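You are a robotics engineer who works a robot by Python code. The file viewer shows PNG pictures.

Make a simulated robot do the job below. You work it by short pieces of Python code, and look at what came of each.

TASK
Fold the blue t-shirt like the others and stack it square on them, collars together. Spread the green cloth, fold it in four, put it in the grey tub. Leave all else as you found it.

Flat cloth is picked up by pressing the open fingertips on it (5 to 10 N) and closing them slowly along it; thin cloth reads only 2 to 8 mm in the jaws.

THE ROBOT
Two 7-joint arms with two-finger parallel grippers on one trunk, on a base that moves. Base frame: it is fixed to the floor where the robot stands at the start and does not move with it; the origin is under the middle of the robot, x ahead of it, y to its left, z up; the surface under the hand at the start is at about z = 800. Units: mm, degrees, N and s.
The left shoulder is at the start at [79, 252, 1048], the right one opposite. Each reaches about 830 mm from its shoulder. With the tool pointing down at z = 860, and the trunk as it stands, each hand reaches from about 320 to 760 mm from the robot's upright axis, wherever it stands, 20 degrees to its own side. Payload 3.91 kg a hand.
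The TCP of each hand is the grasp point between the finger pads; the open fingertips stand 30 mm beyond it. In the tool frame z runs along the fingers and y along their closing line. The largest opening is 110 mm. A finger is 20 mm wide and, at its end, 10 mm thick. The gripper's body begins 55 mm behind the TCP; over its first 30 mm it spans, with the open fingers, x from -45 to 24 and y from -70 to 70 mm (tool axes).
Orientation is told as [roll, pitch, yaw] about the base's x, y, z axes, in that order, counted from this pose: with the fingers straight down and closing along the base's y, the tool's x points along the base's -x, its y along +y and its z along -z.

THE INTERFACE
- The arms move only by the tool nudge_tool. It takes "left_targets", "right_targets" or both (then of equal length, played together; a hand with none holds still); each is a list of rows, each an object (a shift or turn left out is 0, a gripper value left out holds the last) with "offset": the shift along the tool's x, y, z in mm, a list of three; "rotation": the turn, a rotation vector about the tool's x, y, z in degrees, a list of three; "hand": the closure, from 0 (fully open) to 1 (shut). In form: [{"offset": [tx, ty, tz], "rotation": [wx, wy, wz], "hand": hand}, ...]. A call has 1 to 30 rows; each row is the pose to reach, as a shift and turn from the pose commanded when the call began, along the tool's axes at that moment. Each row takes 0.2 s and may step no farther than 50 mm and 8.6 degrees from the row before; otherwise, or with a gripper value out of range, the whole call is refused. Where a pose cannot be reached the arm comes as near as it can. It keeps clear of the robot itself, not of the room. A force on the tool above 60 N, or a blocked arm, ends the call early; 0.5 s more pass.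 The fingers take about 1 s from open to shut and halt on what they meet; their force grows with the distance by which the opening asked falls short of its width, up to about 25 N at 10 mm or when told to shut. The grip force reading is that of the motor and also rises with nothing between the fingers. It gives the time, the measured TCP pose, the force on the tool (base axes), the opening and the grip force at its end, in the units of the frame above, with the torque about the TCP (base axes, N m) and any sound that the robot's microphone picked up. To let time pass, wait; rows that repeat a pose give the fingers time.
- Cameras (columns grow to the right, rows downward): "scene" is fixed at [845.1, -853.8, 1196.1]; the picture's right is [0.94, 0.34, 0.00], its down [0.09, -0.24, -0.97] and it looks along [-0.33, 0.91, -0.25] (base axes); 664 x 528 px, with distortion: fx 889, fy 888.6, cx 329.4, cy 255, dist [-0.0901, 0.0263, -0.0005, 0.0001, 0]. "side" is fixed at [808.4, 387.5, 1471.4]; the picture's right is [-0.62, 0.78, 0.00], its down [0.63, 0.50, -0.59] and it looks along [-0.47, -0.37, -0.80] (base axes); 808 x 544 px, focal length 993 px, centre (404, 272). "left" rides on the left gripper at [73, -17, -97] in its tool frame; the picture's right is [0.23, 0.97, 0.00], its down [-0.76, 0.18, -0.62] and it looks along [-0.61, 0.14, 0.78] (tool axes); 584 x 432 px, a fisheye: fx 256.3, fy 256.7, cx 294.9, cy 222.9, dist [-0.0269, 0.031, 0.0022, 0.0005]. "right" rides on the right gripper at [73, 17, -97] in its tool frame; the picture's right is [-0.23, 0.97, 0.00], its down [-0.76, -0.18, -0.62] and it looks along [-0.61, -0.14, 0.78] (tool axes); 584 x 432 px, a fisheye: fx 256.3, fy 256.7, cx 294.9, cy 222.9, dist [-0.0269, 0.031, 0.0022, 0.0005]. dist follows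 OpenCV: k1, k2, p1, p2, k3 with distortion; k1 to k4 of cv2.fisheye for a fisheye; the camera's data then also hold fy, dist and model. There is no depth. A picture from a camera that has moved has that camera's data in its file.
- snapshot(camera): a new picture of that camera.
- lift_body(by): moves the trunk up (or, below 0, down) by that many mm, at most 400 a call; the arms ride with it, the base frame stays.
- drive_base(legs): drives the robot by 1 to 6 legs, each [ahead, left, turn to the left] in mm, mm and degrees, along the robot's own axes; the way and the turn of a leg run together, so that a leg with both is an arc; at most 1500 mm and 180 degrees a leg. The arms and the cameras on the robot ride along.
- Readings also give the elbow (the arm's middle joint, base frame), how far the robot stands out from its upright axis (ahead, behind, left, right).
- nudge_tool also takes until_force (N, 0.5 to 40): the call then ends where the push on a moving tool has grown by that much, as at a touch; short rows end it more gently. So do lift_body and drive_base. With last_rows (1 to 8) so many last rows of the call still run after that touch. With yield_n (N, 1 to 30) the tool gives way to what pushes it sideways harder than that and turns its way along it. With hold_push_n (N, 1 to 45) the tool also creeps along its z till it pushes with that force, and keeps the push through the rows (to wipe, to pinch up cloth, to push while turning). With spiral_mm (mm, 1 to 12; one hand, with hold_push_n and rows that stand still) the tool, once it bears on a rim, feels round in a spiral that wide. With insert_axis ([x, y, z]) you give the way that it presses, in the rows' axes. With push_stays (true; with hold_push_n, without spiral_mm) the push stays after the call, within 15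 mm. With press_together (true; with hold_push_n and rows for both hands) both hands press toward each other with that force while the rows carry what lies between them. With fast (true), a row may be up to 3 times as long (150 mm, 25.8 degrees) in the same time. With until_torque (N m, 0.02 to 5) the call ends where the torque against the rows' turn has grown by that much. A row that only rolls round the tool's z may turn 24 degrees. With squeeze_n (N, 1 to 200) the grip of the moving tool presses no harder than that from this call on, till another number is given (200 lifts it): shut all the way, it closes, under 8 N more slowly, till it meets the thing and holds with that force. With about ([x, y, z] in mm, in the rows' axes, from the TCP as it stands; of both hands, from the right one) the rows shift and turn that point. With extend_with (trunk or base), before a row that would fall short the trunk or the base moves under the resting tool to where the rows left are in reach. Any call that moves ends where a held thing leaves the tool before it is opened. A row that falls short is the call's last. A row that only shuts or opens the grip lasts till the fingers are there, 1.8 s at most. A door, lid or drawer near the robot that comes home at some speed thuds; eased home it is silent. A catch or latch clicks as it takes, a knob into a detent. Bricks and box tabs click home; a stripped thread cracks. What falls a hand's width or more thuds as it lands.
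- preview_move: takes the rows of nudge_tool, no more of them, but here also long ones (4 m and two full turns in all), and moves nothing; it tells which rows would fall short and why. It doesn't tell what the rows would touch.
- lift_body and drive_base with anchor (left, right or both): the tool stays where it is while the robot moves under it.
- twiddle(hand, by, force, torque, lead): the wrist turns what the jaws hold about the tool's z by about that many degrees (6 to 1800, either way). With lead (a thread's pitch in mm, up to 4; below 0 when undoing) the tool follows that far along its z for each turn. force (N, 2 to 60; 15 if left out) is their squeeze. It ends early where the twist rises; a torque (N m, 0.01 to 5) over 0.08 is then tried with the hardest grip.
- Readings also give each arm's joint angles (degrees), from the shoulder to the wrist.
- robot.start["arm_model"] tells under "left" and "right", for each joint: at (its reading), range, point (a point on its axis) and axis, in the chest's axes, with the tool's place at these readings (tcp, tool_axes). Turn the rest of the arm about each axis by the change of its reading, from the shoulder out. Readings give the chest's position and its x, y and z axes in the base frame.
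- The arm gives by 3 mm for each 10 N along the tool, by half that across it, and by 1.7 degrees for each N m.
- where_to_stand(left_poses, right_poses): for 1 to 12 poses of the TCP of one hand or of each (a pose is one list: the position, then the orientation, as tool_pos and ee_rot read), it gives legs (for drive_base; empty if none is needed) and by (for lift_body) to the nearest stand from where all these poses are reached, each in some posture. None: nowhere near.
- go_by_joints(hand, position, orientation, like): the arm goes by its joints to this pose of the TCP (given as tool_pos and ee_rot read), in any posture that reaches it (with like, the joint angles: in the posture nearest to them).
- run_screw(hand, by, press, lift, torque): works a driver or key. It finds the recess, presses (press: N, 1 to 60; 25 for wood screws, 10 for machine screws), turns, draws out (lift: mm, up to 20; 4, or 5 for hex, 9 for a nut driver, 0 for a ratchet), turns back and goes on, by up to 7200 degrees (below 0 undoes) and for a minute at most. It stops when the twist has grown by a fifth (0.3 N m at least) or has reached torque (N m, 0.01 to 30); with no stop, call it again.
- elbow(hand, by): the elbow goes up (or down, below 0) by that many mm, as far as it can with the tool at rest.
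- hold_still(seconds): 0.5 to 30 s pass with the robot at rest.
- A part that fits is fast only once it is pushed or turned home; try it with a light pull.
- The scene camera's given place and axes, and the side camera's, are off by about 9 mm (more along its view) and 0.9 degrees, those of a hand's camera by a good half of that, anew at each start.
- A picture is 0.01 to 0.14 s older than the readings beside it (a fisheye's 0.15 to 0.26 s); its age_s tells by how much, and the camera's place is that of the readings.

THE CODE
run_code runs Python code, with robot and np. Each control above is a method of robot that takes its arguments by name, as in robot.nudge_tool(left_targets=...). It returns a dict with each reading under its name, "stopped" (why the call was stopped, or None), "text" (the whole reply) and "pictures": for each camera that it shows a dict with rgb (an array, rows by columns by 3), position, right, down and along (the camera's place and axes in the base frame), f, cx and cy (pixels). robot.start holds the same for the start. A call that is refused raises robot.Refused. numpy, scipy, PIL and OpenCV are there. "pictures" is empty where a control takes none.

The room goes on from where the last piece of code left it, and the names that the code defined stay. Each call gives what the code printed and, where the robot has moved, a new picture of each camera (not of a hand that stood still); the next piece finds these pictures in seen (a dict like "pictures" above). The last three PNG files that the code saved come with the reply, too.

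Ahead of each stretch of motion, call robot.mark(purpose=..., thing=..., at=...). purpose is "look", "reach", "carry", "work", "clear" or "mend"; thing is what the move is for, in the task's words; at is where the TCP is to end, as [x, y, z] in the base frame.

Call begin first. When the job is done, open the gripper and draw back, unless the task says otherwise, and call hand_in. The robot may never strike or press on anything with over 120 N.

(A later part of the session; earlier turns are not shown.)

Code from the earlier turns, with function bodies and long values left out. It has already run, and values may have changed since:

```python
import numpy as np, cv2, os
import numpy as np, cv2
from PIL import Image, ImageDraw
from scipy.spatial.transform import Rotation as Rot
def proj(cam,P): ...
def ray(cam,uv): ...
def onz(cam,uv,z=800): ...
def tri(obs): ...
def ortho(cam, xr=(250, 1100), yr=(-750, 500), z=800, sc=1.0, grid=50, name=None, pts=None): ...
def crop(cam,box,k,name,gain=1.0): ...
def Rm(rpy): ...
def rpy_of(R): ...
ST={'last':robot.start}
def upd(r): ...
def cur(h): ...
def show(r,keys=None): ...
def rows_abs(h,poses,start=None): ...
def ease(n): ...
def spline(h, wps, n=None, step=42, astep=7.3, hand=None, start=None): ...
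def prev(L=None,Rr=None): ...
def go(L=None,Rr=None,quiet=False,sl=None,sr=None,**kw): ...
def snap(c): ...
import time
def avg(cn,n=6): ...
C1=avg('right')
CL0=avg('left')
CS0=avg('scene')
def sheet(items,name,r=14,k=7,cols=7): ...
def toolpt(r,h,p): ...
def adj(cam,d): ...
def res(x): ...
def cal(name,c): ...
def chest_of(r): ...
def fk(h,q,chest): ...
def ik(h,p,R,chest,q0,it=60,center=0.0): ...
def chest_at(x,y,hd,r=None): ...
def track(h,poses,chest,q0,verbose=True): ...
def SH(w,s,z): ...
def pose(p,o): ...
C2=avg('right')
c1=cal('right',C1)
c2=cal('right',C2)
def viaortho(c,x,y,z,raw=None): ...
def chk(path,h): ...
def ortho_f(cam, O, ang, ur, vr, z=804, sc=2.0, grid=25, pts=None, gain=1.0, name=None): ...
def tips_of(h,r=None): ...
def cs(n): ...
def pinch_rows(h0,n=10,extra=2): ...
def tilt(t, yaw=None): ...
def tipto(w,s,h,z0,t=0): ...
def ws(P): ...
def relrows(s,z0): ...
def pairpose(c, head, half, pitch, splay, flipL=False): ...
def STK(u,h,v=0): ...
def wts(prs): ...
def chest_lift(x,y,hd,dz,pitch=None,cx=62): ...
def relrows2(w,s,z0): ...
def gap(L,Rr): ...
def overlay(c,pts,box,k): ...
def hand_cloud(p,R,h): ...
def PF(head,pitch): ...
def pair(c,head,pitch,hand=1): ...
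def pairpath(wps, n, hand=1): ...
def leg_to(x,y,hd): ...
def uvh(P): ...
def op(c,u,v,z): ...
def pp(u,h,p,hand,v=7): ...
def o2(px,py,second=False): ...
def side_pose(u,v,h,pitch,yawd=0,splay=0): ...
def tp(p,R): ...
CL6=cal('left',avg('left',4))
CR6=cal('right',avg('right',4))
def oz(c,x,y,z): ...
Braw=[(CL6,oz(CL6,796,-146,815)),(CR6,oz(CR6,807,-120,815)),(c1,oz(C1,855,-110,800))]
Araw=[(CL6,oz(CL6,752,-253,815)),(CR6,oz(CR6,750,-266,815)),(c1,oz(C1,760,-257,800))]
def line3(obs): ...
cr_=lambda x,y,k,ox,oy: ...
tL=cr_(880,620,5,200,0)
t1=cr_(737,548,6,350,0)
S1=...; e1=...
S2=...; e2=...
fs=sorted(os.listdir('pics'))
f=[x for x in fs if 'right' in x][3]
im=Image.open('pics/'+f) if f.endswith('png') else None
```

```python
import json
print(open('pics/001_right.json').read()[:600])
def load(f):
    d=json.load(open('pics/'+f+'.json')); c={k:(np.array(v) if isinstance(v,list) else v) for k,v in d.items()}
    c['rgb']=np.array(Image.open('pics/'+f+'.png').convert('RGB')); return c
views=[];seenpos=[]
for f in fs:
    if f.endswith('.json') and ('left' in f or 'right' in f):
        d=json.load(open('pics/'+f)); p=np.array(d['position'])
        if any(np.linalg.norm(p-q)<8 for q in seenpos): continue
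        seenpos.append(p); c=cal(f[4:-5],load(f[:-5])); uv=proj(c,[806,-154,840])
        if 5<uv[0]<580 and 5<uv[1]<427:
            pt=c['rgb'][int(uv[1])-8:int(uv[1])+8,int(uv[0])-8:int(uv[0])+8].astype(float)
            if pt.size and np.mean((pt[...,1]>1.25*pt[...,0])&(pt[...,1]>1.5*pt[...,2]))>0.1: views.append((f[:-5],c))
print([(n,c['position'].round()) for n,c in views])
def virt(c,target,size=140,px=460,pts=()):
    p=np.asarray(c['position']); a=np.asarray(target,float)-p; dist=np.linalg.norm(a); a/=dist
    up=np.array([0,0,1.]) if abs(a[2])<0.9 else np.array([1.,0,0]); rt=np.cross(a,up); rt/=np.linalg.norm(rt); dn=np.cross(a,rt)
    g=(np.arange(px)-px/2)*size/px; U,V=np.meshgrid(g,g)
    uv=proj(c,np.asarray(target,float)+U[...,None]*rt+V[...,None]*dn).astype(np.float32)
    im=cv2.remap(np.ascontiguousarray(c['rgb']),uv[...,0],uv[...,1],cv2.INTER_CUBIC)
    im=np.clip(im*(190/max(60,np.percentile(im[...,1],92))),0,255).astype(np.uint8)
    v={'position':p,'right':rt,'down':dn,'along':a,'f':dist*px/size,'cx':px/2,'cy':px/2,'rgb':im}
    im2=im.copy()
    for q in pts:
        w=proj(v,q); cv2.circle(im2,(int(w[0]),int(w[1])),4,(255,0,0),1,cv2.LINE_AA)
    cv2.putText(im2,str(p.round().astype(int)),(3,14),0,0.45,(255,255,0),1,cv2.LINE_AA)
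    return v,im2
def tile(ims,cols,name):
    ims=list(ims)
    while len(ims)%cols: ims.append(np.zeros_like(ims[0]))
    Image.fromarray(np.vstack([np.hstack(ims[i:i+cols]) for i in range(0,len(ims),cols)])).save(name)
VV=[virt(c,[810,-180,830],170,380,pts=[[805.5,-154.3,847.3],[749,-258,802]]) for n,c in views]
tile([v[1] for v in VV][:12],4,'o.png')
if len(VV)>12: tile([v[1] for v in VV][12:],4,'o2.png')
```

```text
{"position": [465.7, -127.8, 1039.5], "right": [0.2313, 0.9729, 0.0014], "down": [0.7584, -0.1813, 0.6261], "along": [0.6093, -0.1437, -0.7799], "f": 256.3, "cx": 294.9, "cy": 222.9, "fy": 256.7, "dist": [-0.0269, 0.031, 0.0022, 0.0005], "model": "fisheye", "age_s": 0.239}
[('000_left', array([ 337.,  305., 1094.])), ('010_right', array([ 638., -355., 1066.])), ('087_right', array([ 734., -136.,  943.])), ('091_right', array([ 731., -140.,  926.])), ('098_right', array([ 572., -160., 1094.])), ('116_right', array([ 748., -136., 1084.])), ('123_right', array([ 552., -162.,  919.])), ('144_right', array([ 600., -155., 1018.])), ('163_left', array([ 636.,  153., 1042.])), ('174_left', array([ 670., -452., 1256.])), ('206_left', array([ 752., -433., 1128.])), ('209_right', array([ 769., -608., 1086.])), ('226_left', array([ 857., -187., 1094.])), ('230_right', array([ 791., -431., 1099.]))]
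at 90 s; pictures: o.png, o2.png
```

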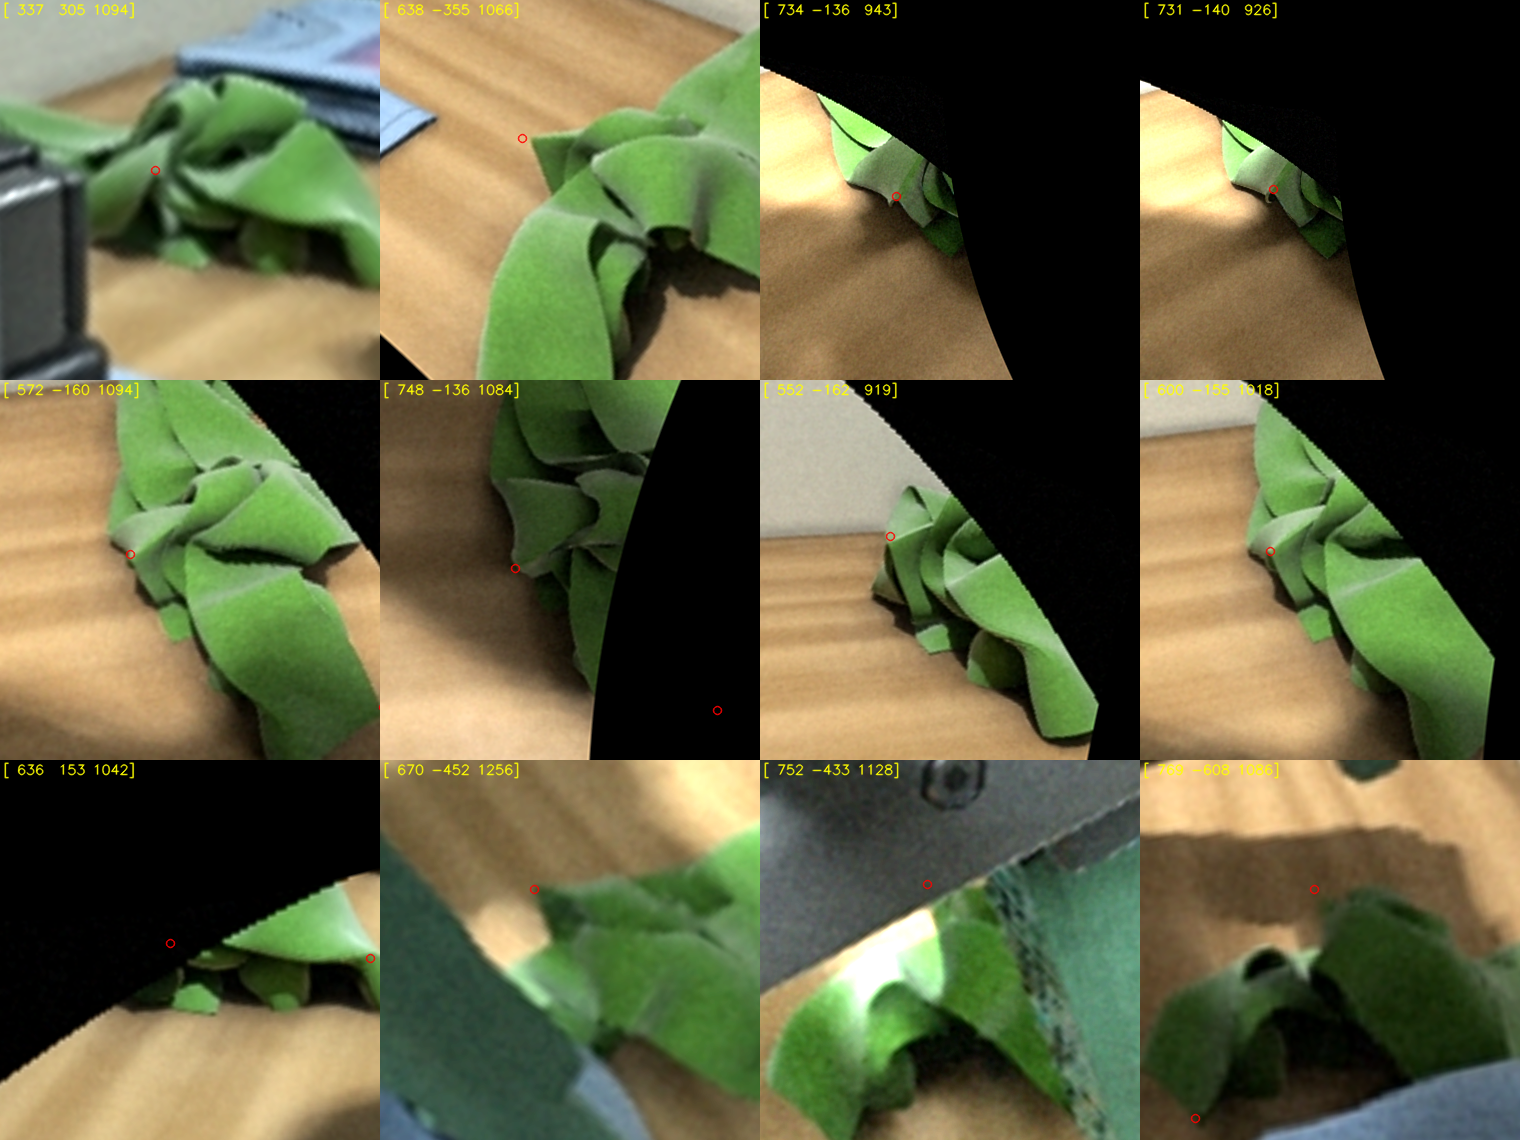

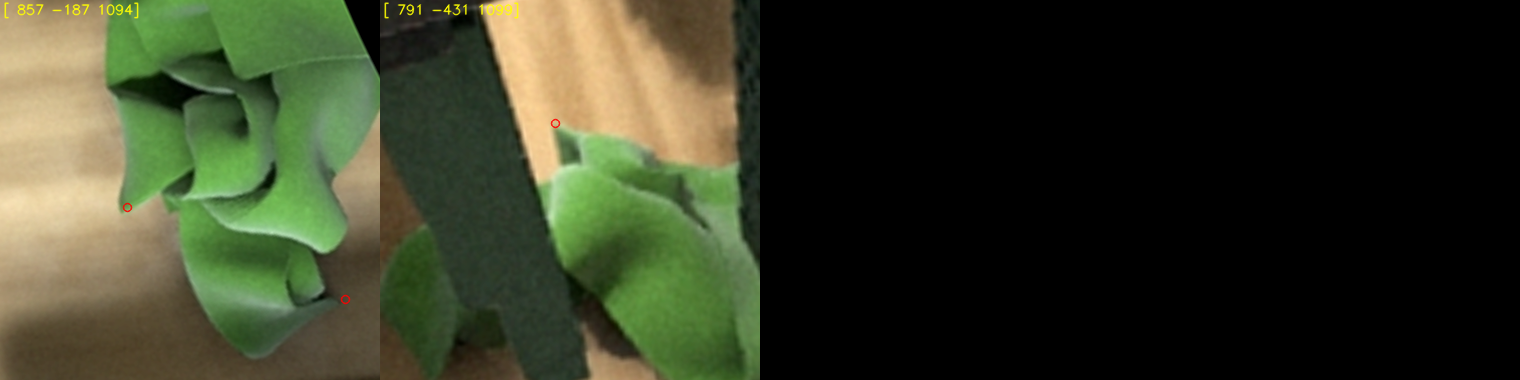

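```python
def Rpoint(a,e,roll=0):
    a,e=np.radians([a,e]); z=np.array([np.cos(e)*np.cos(a),np.cos(e)*np.sin(a),-np.sin(e)]); x=np.array([np.sin(e)*np.cos(a),np.sin(e)*np.sin(a),np.cos(e)])
    return np.array([x,np.cross(z,x),z]).T@Rot.from_euler('z',roll,degrees=True).as_matrix()
def rel(x,y,z):
    bx,by,h=ST['last']['robot x, y, heading']; h=np.radians(h)
    return np.array([bx+x*np.cos(h)-y*np.sin(h),by+x*np.sin(h)+y*np.cos(h),z])
vw=dict(views)
Gp=tri([(c1,cr_(420,60,6,350,0)),(CL6,oz(CL6,723,-212,815)),(VV[6][0],(1040-760,735-380))]); print('G',Gp)
Ap=np.array([749,-258,802.]); G=Gp[0]; t=(G-Ap)*[1,1,0]; t/=np.linalg.norm(t); nn=np.array([t[1],-t[0],0]); print(t,np.degrees(np.arctan2(nn[1],nn[0])))
YA=float(np.degrees(np.arctan2(nn[1],nn[0])))
HA=1-26/110
tgt=Ap+20*t+5*nn
Rr=spline('right',[tp([tgt[0]+8,tgt[1]-20,915],[0,0,YA+18]),tp([tgt[0],tgt[1],850],[0,0,YA])],n=12,hand=HA)
L=spline('left',[(rel(470,370,1020),Rpoint(-70,35))],n=12,hand=1-50/110)
chk(L,'left');chk(Rr,'right'); print(gap(L,Rr)); p=prev(L,Rr)
r=ST['last']; track('left',L[3::4],chest_of(r),r['left_joint angles']); track('right',Rr[3::4],chest_of(r),r['right_joint angles'])
```

```text
G (array([ 722.69732879, -210.81540897,  802.35583814]), [np.float64(6.238880854880685), np.float64(5.623058973751958), np.float64(7.061796622873647)])
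[-0.48690152  0.87345687  0.        ] 29.137129973127365
left rows 12 max step 18.3 5.2
right rows 12 max step 24.4 6.7
[91, 102, 117, 129, 139, 147, 155, 164, 163, 166, 171, 175]
every row is in reach
left [ 815.  -61. 1003.] q [114.  56. -82. 102. -90.  77. -23.] err 0.0 0.0 elbow [ 573.  220. 1148.] wrist [ 776.  -10. 1182.]
left [ 780.    3. 1012.] q [105.  75. -76. 109. -73.  60. -37.] err 0.1 0.0 elbow [ 482.  290. 1137.] wrist [ 733.  112. 1160.]
left [ 752.   54. 1020.] q [ 97.  88. -75. 108. -46.  51. -60.] err 0.1 0.0 elbow [ 413.  316. 1145.] wrist [ 699.  201. 1129.]
right [ 778. -303.  992.] q [113.   7. -81.  77.  80. -96. -15.] err 0.0 0.0 elbow [ 591. -559. 1139.] wrist [ 758. -303. 1181.]
right [ 754. -263.  952.] q [108.   1. -81.  74.  80. -96.  13.] err 0.0 0.0 elbow [ 593. -525. 1113.] wrist [ 752. -263. 1142.]
right [ 744. -238.  880.] q [101.  -3. -84.  70.  75. -91.  36.] err 0.0 0.0 elbow [ 586. -504. 1072.] wrist [ 744. -238. 1070.]
at 90 s; pictures: scene, side
```

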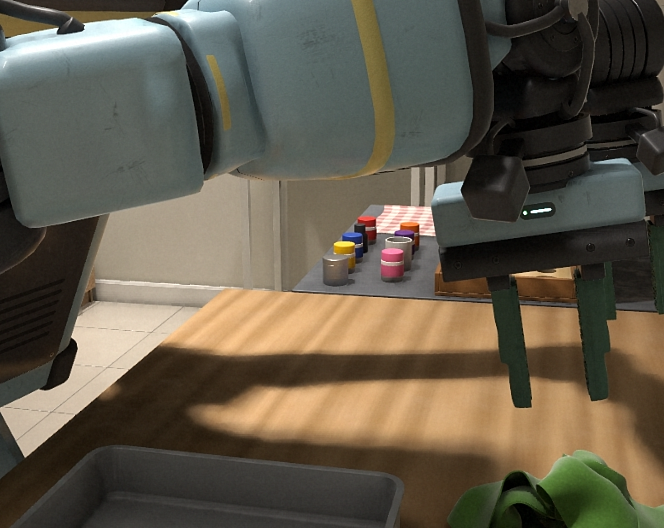

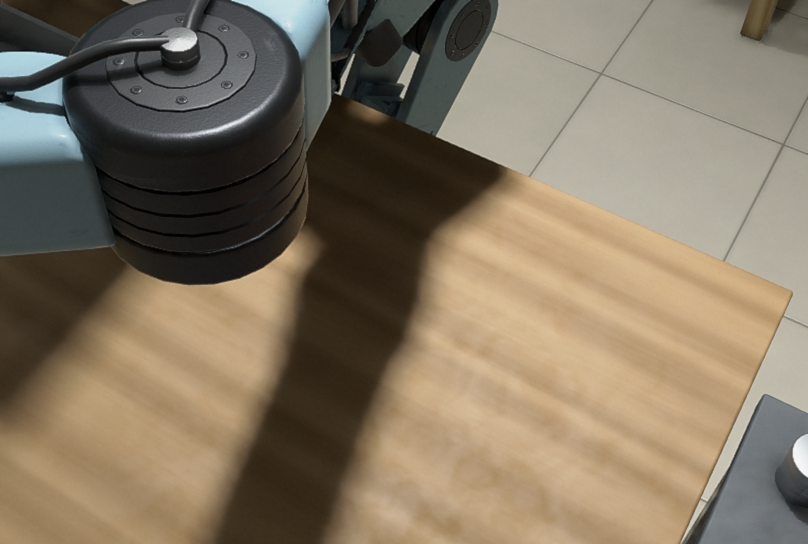

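```python
robot.mark(purpose='reach',thing='green cloth',at=[float(v) for v in Rr[-1][0]])
r=go(L,Rr)
CR7=cal('right',avg('right',4)); CL7=cal('left',avg('left',3))
ortho_f(CR7,Ap,YA,(-50,110),(-60,130),z=799,sc=5,grid=10,gain=1.4,pts=tips_of('right'),name='o.png')
v,im=virt(CL7,[780,-220,820],200,700,pts=[Ap,G]); Image.fromarray(im).save('o2.png')
```

```text
t 93.4 stopped: None
  left [752.2, 54.7, 1021.2] [0.3, 54.8, 110.1] F [-1.3, -0.5, -1.0] open 50.1 gf 0.1 J [98.2, 87.8, -75.6, 107.8, -46.3, 51.3, -60.0] el [414.0, 316.1, 1145.0]
  right [743.5, -237.5, 879.6] [0.0, 0.2, 29.3] F [0.0, 0.0, 0.2] open 26.4 gf 0.2 J [100.8, -3.0, -83.7, 70.2, 73.9, -91.7, 35.2] el [585.0, -502.0, 1069.9]
  base [236.0, -248.3, -7.7] chest [276.9, -253.9, 1159.1] trunk [-413.0, 101.0] out [560.0, 290.0, 640.0, 310.0]
at 93 s; pictures: scene, right, left, side, o.png, o2.png
```

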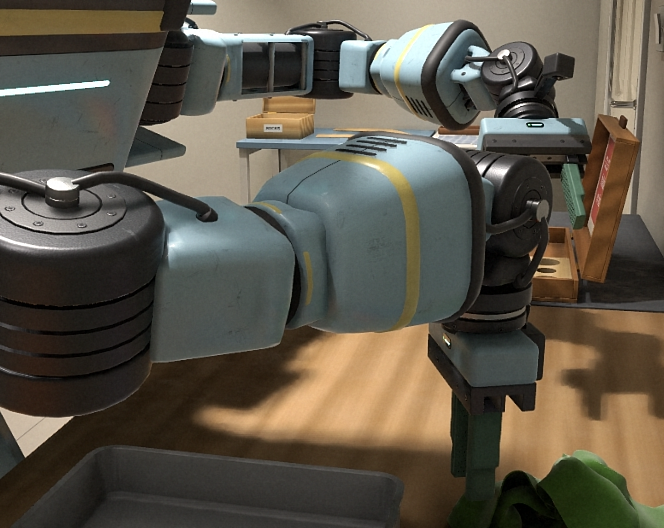

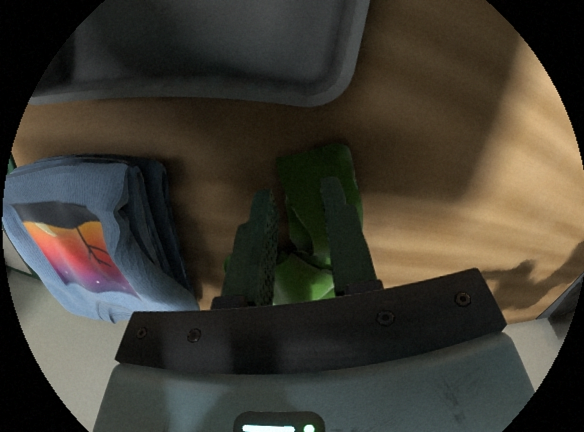

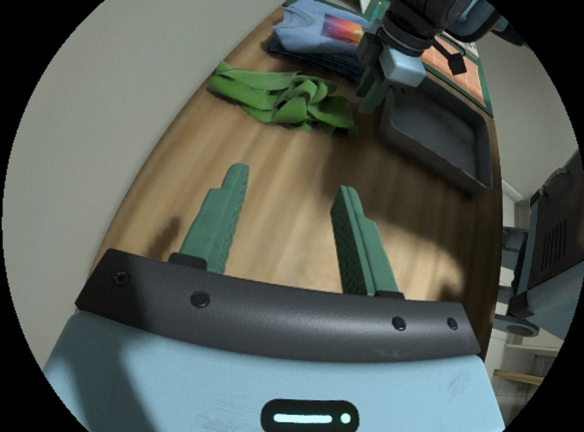

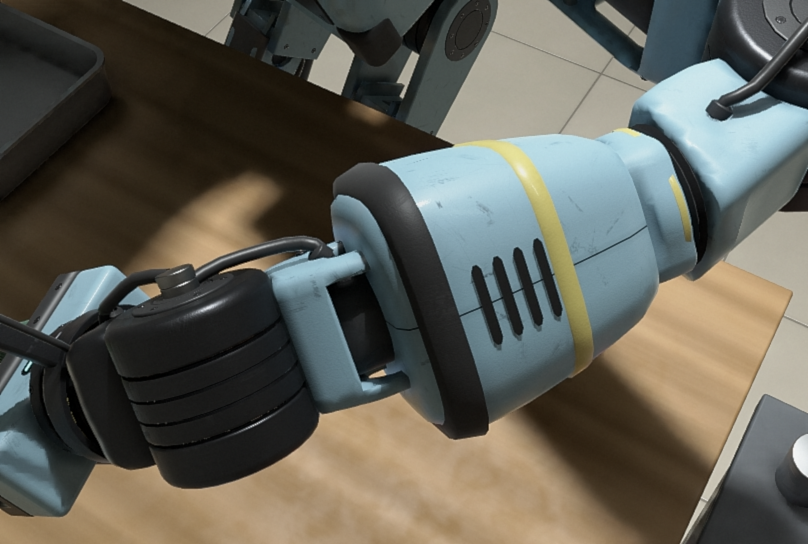

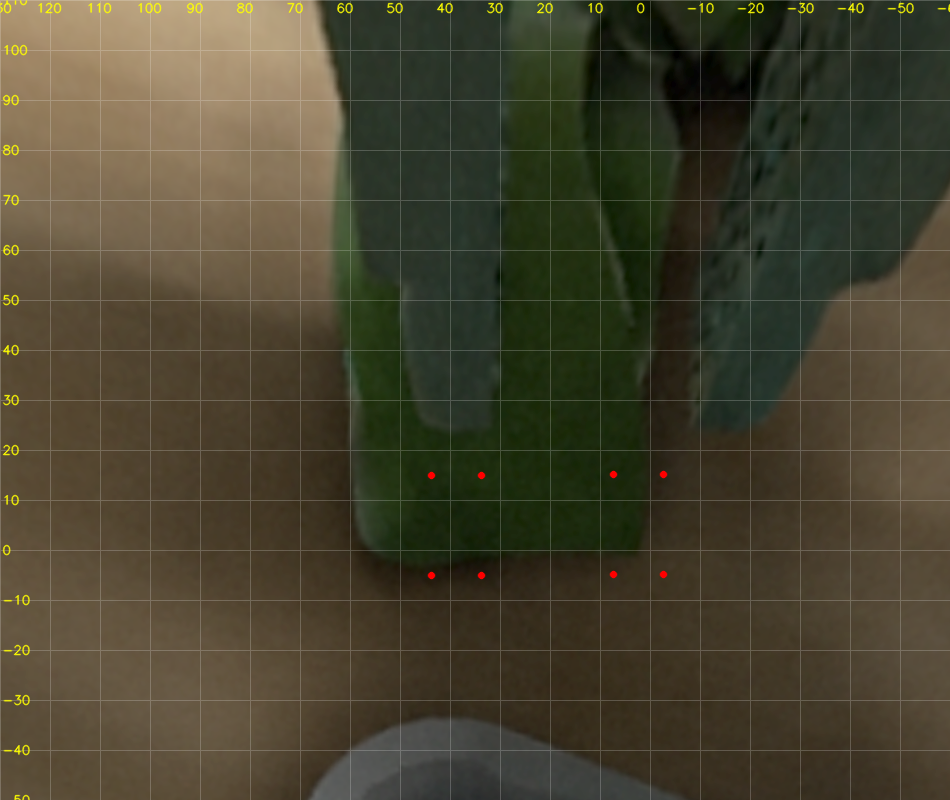

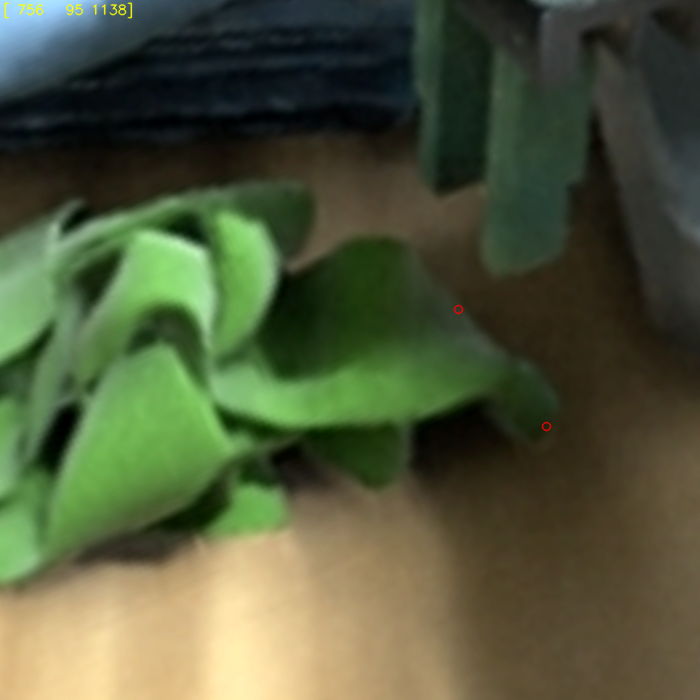

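```python
tgt=Ap+19.5*t+5*nn
robot.mark(purpose='reach',thing='green cloth',at=[float(tgt[0]),float(tgt[1]),829.])
Rr=[tp([tgt[0],tgt[1],z],[0,0,YA])+(HA,) for z in (836,820,810,806)]
r=go(Rr=Rr,quiet=True)
r=go(Rr=[tp([tgt[0],tgt[1],803],[0,0,YA])+(HA,)]*5,hold_push_n=6)
crop(snap('right'),(200,100,400,300),4,'c1.png',2.2)
if r['right_ft_force'][2]>3.5:
    r=upd(robot.nudge_tool(right_targets=pinch_rows(HA,3,1),hold_push_n=6)); show(r)
crop(snap('right'),(200,100,400,300),4,'c2.png',2.2)
```

```text
t 95.7 stopped: None
  left [751.8, 54.5, 1021.2] [0.3, 54.7, 110.1] F [-1.3, -0.6, -1.0] open 50.1 gf 0.1 J [98.2, 87.8, -75.7, 107.8, -46.3, 51.3, -60.0] el [414.0, 316.1, 1145.0]
  right [744.5, -238.4, 828.3] [0.1, -0.5, 28.9] F [-0.2, -1.1, 6.8] open 26.1 gf 0.1 J [96.9, -3.4, -87.1, 67.0, 71.2, -85.9, 34.1] el [579.1, -498.9, 1046.9]
  base [236.0, -248.3, -7.7] chest [276.3, -254.1, 1159.5] trunk [-413.0, 101.0] out [560.0, 290.0, 640.0, 310.0]
t 101.9 stopped: None
  left [751.9, 54.7, 1021.4] [0.3, 54.7, 110.1] F [-1.3, -0.4, -1.0] open 50.1 gf 0.2 J [98.2, 87.8, -75.6, 107.8, -46.3, 51.3, -60.0] el [414.0, 316.1, 1145.0]
  right [744.2, -237.9, 828.3] [0.2, -0.6, 28.7] F [-0.6, 0.4, 7.1] open 2.7 gf 12.0 J [96.7, -3.4, -86.8, 67.2, 70.9, -86.0, 34.3] el [577.9, -499.0, 1046.1]
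  base [236.0, -248.3, -7.7] chest [276.3, -253.9, 1159.5] trunk [-413.0, 101.0] out [550.0, 290.0, 640.0, 310.0]
at 102 s; pictures: scene, right, side, c1.png, c2.png
```

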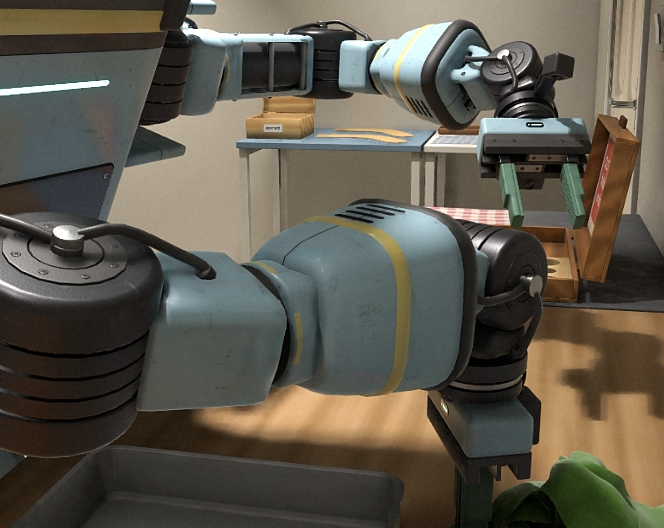

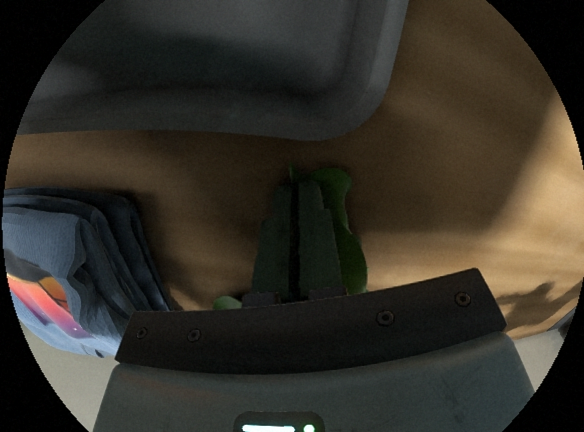

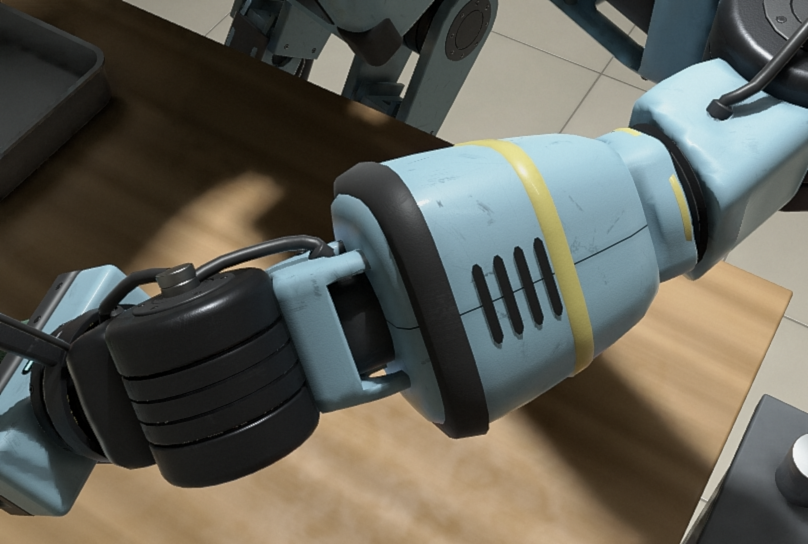

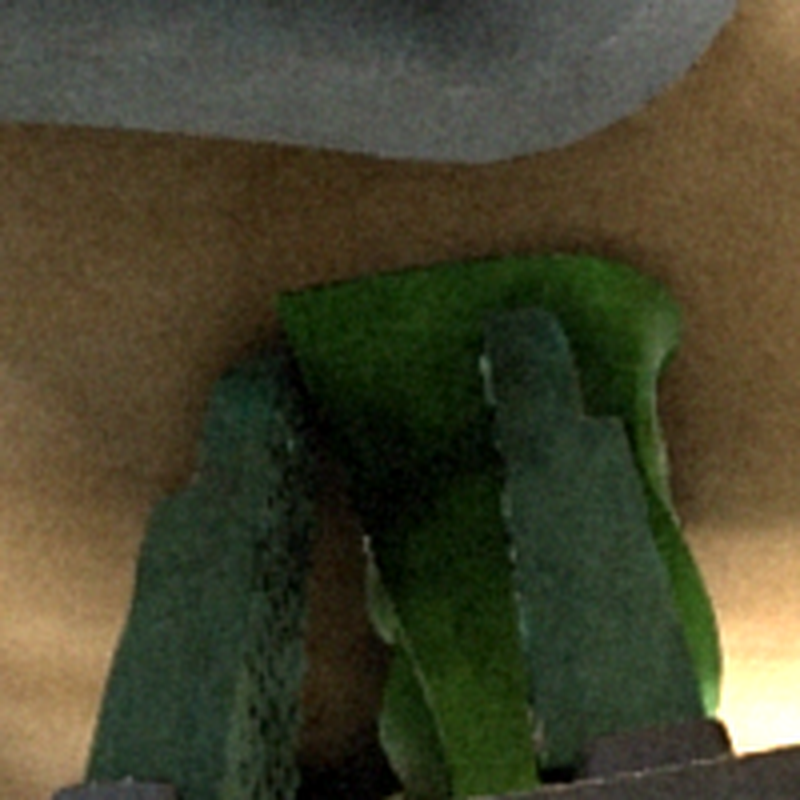

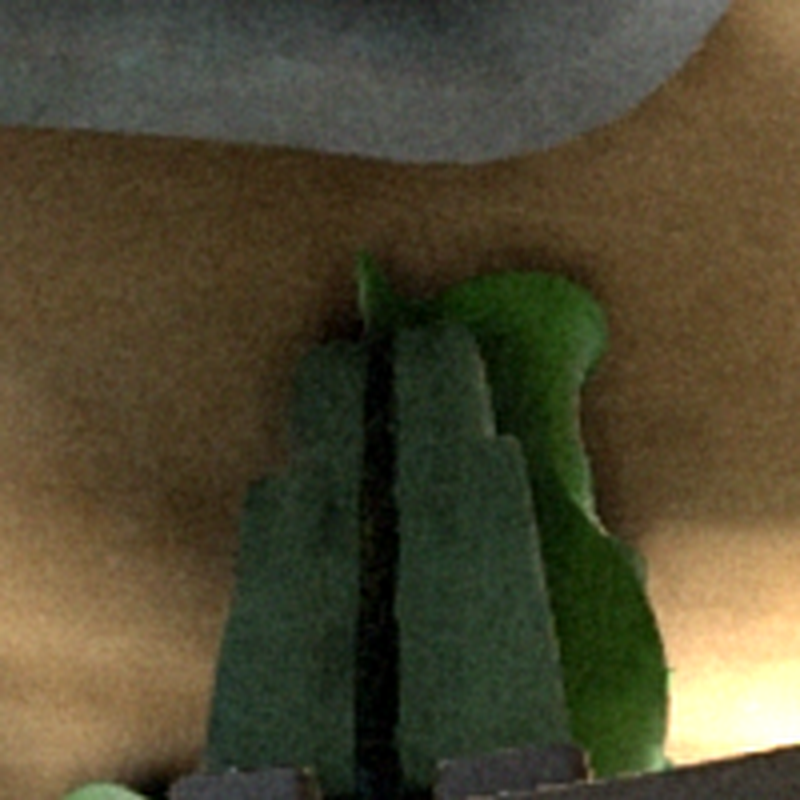

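```python
RH=PF(-5,50)@Rm([0,0,90])
Rr=spline('right',[tp([746,-232,860],[0,0,YA]),tp([770,-200,1020],PF(-5,15)@Rm([0,0,55])),tp([780,-190,1180],PF(-5,38)@Rm([0,0,80])),tp([785,-190,1275],RH)],n=19,hand=1)
chk(Rr,'right'); p=prev(Rr=Rr)
r=ST['last']; track('right',Rr[3::3],chest_of(r),r['right_joint angles'])
if 'every row' in p['text']:
    robot.mark(purpose='work',thing='green cloth',at=[float(v) for v in Rr[-1][0]])
    r=go(Rr=Rr)
    crop(snap('left'),(130,0,450,220),4,'c1.png',1.2)
```

```text
right rows 19 max step 30.0 5.0
right hand would fall short: row 18, 19 (row 18: the arm would meet the robot's body; short by 18.0 mm and 3.0 degrees; the last pose is in reach with the trunk moved by 50.0 mm; with extend_with the robot looks for a place from which the rows are in reach)
right [ 749. -225.  927.] q [106.  -5. -83.  71.  75. -94.  33.] err 0.0 0.0 elbow [ 591. -494. 1099.] wrist [ 738. -223. 1117.]
right [ 760. -205. 1013.] q [115.  -8. -80.  71.  75. -97.  24.] err 0.0 0.0 elbow [ 594. -477. 1153.] wrist [ 723. -200. 1199.]
right [ 762. -195. 1088.] q [123.  -9. -79.  72.  74. -99.  15.] err 0.0 0.0 elbow [ 589. -468. 1201.] wrist [ 696. -187. 1266.]
right [ 762. -190. 1153.] q [131.  -9. -78.  74.  71. -99.   6.] err 0.0 0.0 elbow [ 579. -465. 1243.] wrist [ 665. -178. 1317.]
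right [ 762. -188. 1228.] q [139.  -9. -77.  75.  69. -98.  -5.] err 0.0 0.0 elbow [ 563. -464. 1286.] wrist [ 636. -177. 1370.]
right [ 762. -188. 1294.] q [146. -10. -76.  72.  67. -97. -15.] err 0.0 0.0 elbow [ 545. -460. 1320.] wrist [ 617. -175. 1416.]
at 102 s; pictures: scene, side
```

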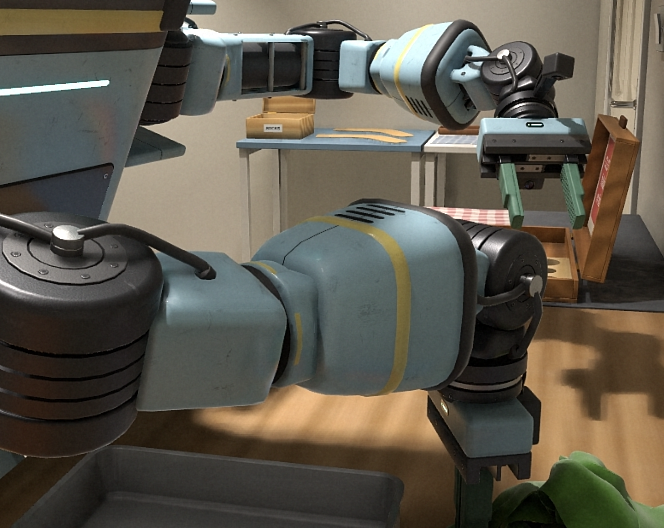

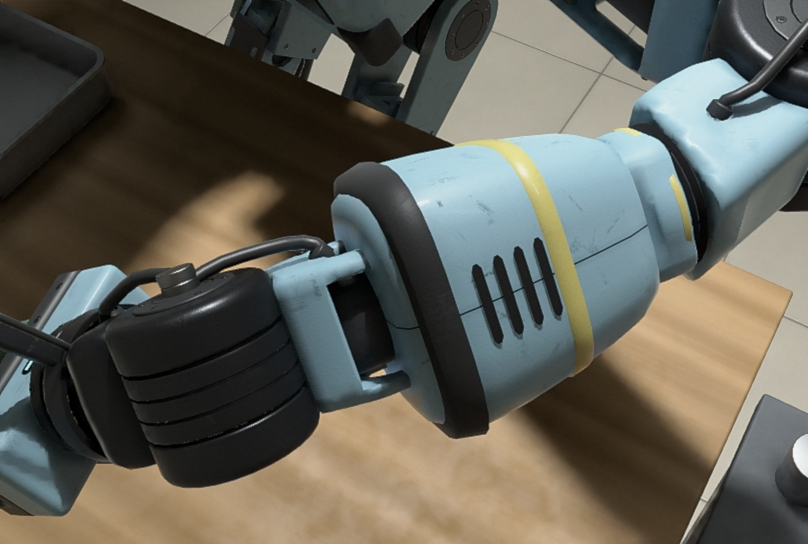

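```python
RH=PF(30,68)@Rm([0,0,75])
Rr=spline('right',[tp([746,-232,860],[0,0,YA]),tp([770,-200,1020],PF(25,20)@Rm([0,0,25])),tp([782,-190,1180],PF(28,50)@Rm([0,0,55])),tp([790,-190,1275],RH)],n=20,hand=1)
chk(Rr,'right'); p=prev(Rr=Rr)
r=ST['last']; track('right',Rr[3::4],chest_of(r),r['right_joint angles'])
if 'every row' in p['text']:
    robot.mark(purpose='work',thing='green cloth',at=[float(v) for v in Rr[-1][0]])
    r=go(Rr=Rr)
    crop(snap('left'),(130,0,450,220),4,'c1.png',1.2)
```

```text
right rows 20 max step 35.7 6.0
every row is in reach
right [ 751. -222.  947.] q [107.  -3. -81.  75.  74. -92.  32.] err 0.1 0.0 elbow [ 592. -504. 1106.] wrist [ 729. -229. 1135.]
right [ 761. -204. 1068.] q [117.  -1. -76.  83.  72. -90.  21.] err 0.0 0.0 elbow [ 594. -517. 1168.] wrist [ 692. -234. 1242.]
right [ 761. -201. 1150.] q [124.   3. -74.  92.  66. -84.  10.] err 0.0 0.0 elbow [ 588. -540. 1208.] wrist [ 651. -251. 1297.]
right [ 762. -201. 1226.] q [129.   7. -72.  97.  60. -76.  -4.] err 0.0 0.0 elbow [ 579. -564. 1237.] wrist [ 624. -274. 1334.]
right [ 766. -204. 1286.] q [132.  10. -72.  99.  54. -68. -16.] err 0.0 0.0 elbow [ 569. -580. 1256.] wrist [ 613. -292. 1357.]
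t 106.3 stopped: None
  left [752.1, 54.7, 1021.0] [0.3, 54.7, 110.1] F [-1.2, -0.3, -1.1] open 50.1 gf 0.1 J [98.0, 87.7, -75.8, 107.7, -46.3, 51.2, -60.1] el [413.9, 316.0, 1145.9]
  right [767.2, -202.4, 1283.6] [-67.0, -13.7, 114.3] F [0.2, -0.1, -0.3] open 2.4 gf 11.5 J [131.8, 10.2, -72.1, 98.8, 53.7, -68.0, -15.8] el [570.1, -578.9, 1255.2]
  base [236.0, -248.3, -7.7] chest [276.3, -253.9, 1160.3] trunk [-413.0, 101.0] out [550.0, 280.0, 640.0, 340.0]
at 107 s; pictures: scene, right, side, c1.png
```

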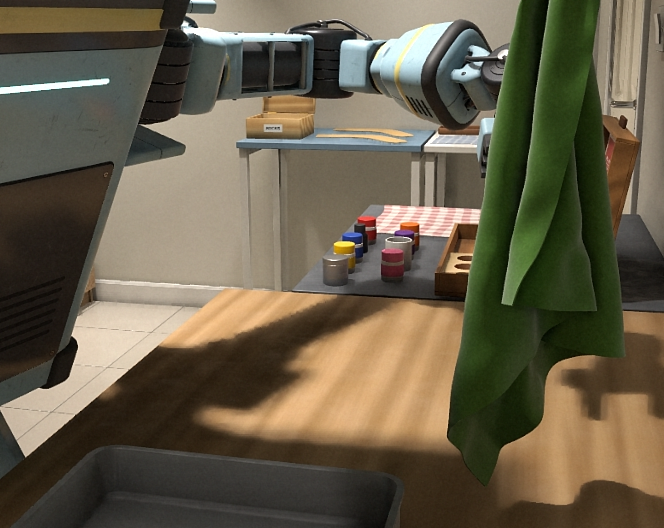

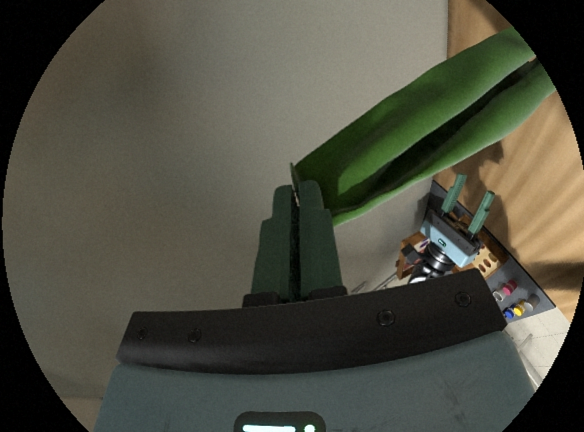

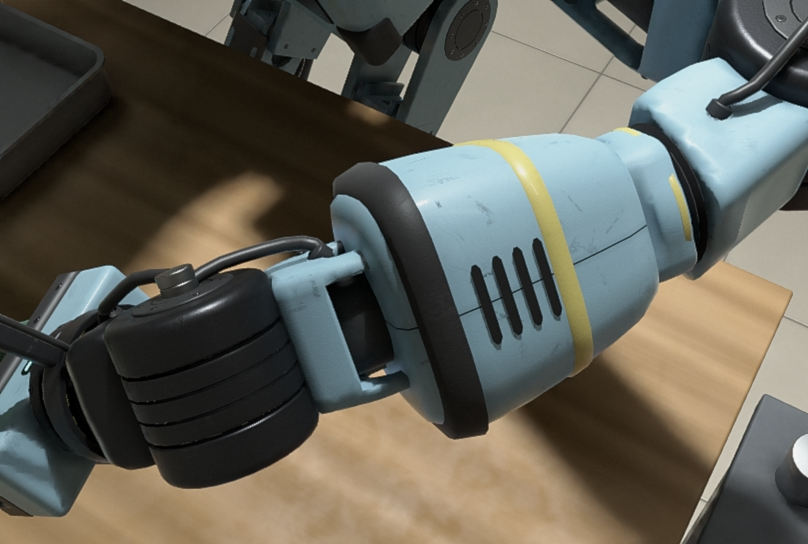

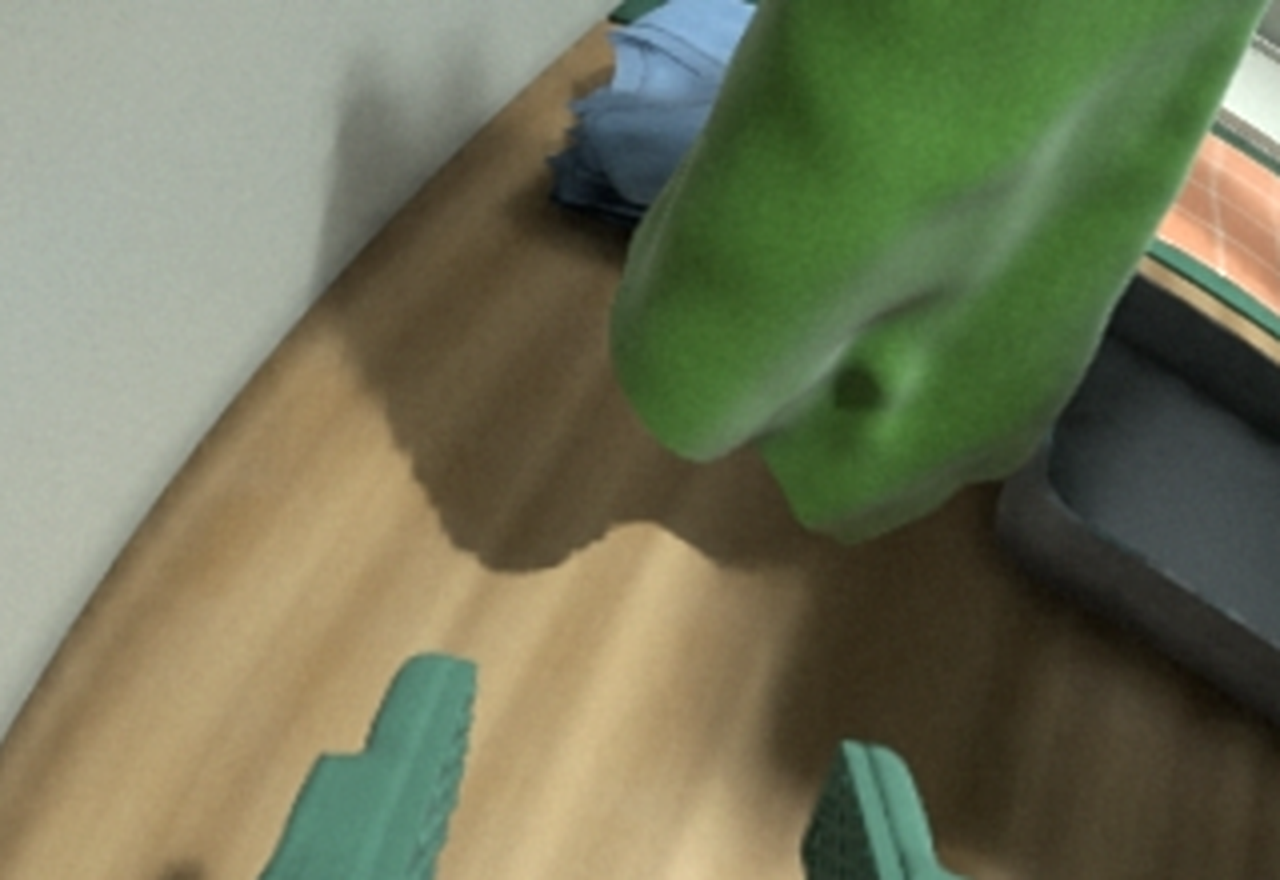

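```python
CS8=cs('scene')
lg=leg_to(160,-75,3); print(lg)
robot.mark(purpose='carry',thing='green cloth',at=[673.,70.,1284.])
r=upd(robot.drive_base(legs=[lg])); show(r)
r=upd(robot.hold_still(seconds=0.5))
CS9=cal('scene',avg('scene',3)); CD9=cs('side'); CL9=cs('left'); CR9=cs('right')
crop(CS9,(360,0,600,440),3,'c1.png',1.4)
```

```text
[-83.16282695409764, 170.28531194429837, 10.7]
t 113.1 stopped: None
  left [609.6, 322.0, 1021.2] [0.3, 54.9, 121.0] F [-1.3, -0.2, -1.1] open 50.1 gf 0.1 J [98.0, 87.7, -75.8, 107.8, -46.3, 51.1, -60.1] el [229.0, 514.1, 1146.2]
  right [672.6, 73.2, 1283.3] [-67.0, -13.7, 125.0] F [0.0, 0.3, -0.2] open 2.4 gf 11.6 J [131.8, 10.1, -72.1, 98.8, 53.6, -68.1, -15.6] el [550.0, -334.9, 1255.2]
  base [157.9, -76.2, 3.1] chest [199.9, -70.3, 1160.2] trunk [-414.0, 100.0] out [550.0, 280.0, 650.0, 340.0]
at 116 s; pictures: scene, right, left, side, c1.png
```

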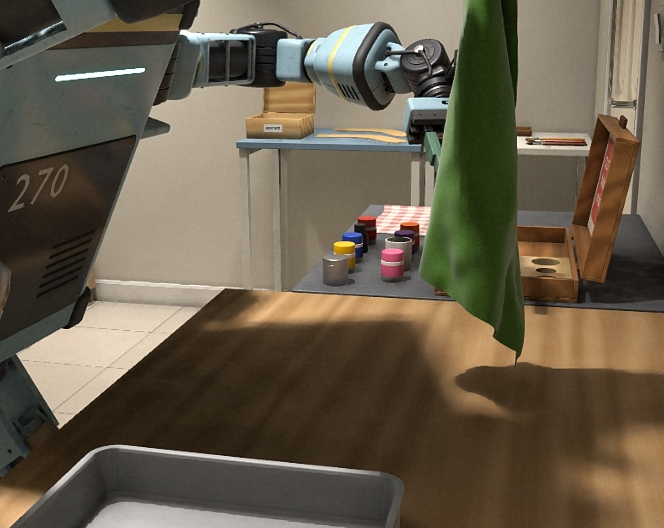

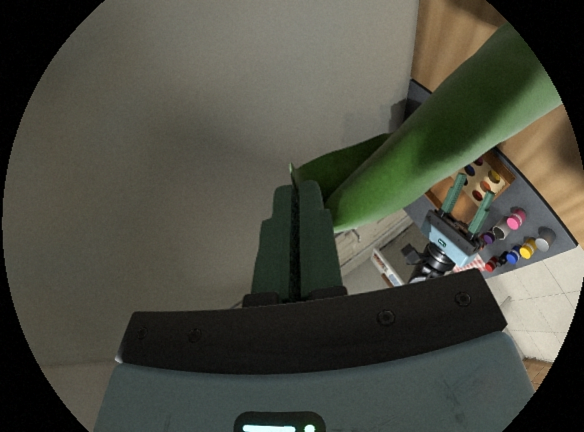

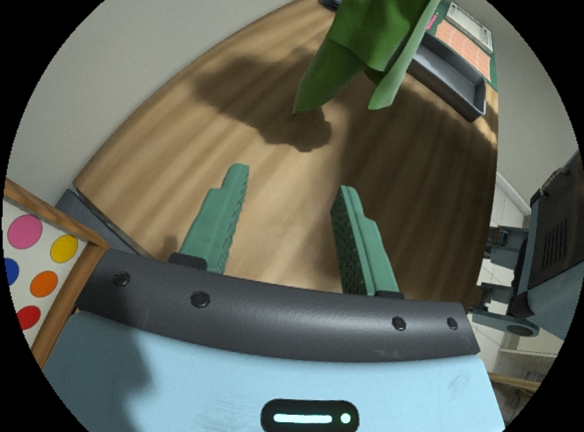

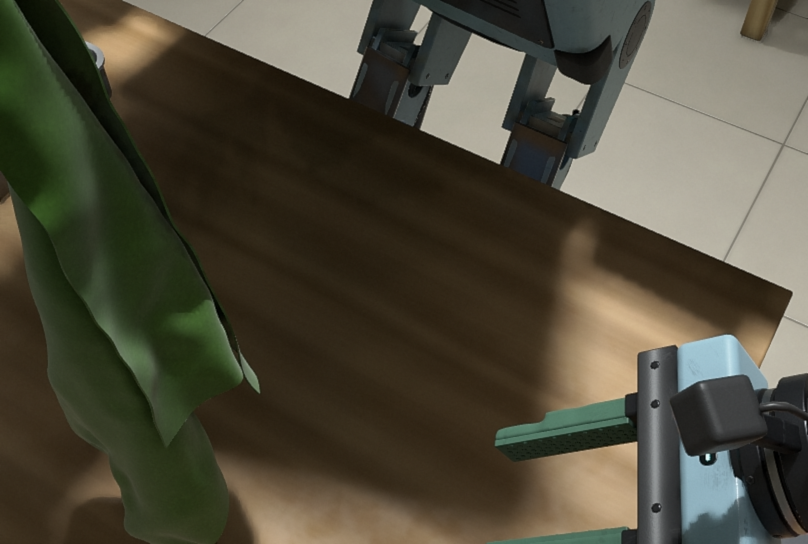

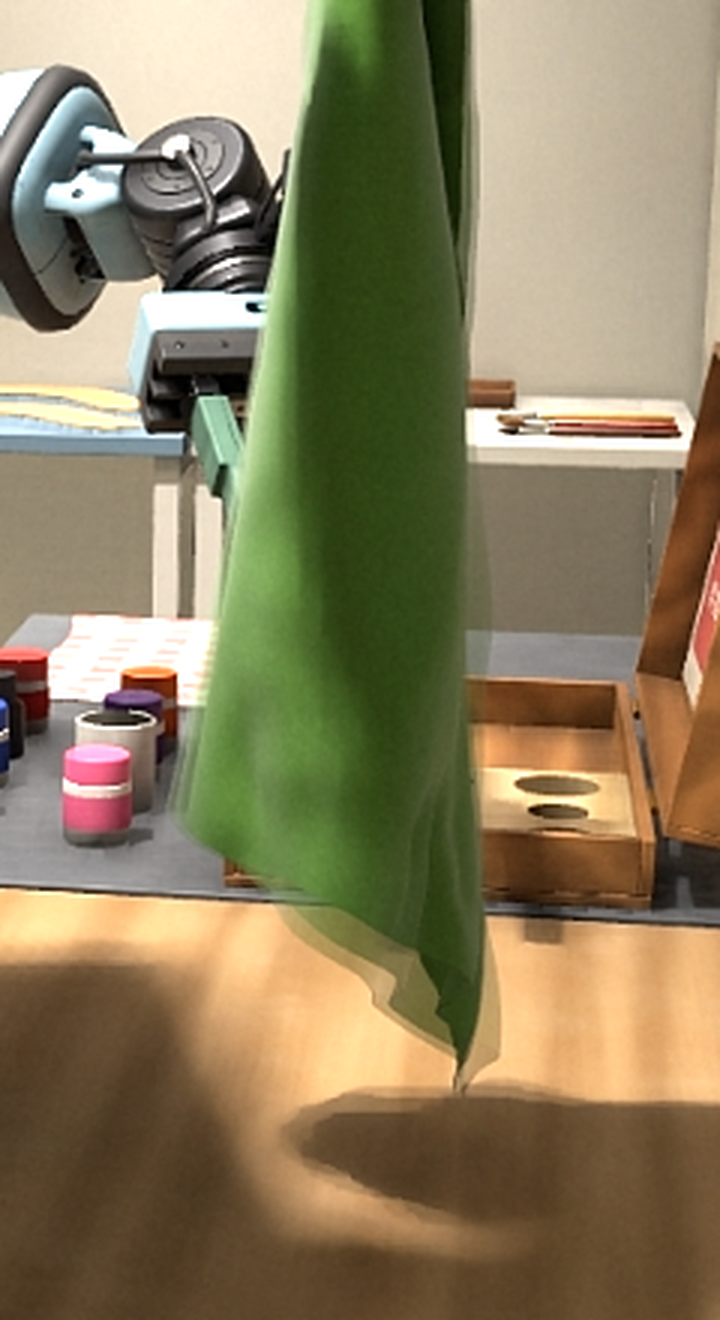

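```python
seq=[]
for i in range(3):
    seq.append((cs('side'),cs('left'),cs('scene')))
    if i<2: time.sleep(0.8)
tile([s[0]['rgb'][250:544,0:330] for s in seq]+[cv2.resize(s[1]['rgb'][0:147,270:435],(330,294),interpolation=cv2.INTER_CUBIC) for s in seq]+[s[2]['rgb'][100:394,300:630] for s in seq],3,'o.png')
CD9,CL9,CS9=seq[-1]
crop(CL9,(270,0,460,140),6,'c1.png',1.3)
crop(CD9,(0,200,330,544),3,'c2.png',1.6)
```

```text
at 119 s; pictures: o.png, c1.png, c2.png
```

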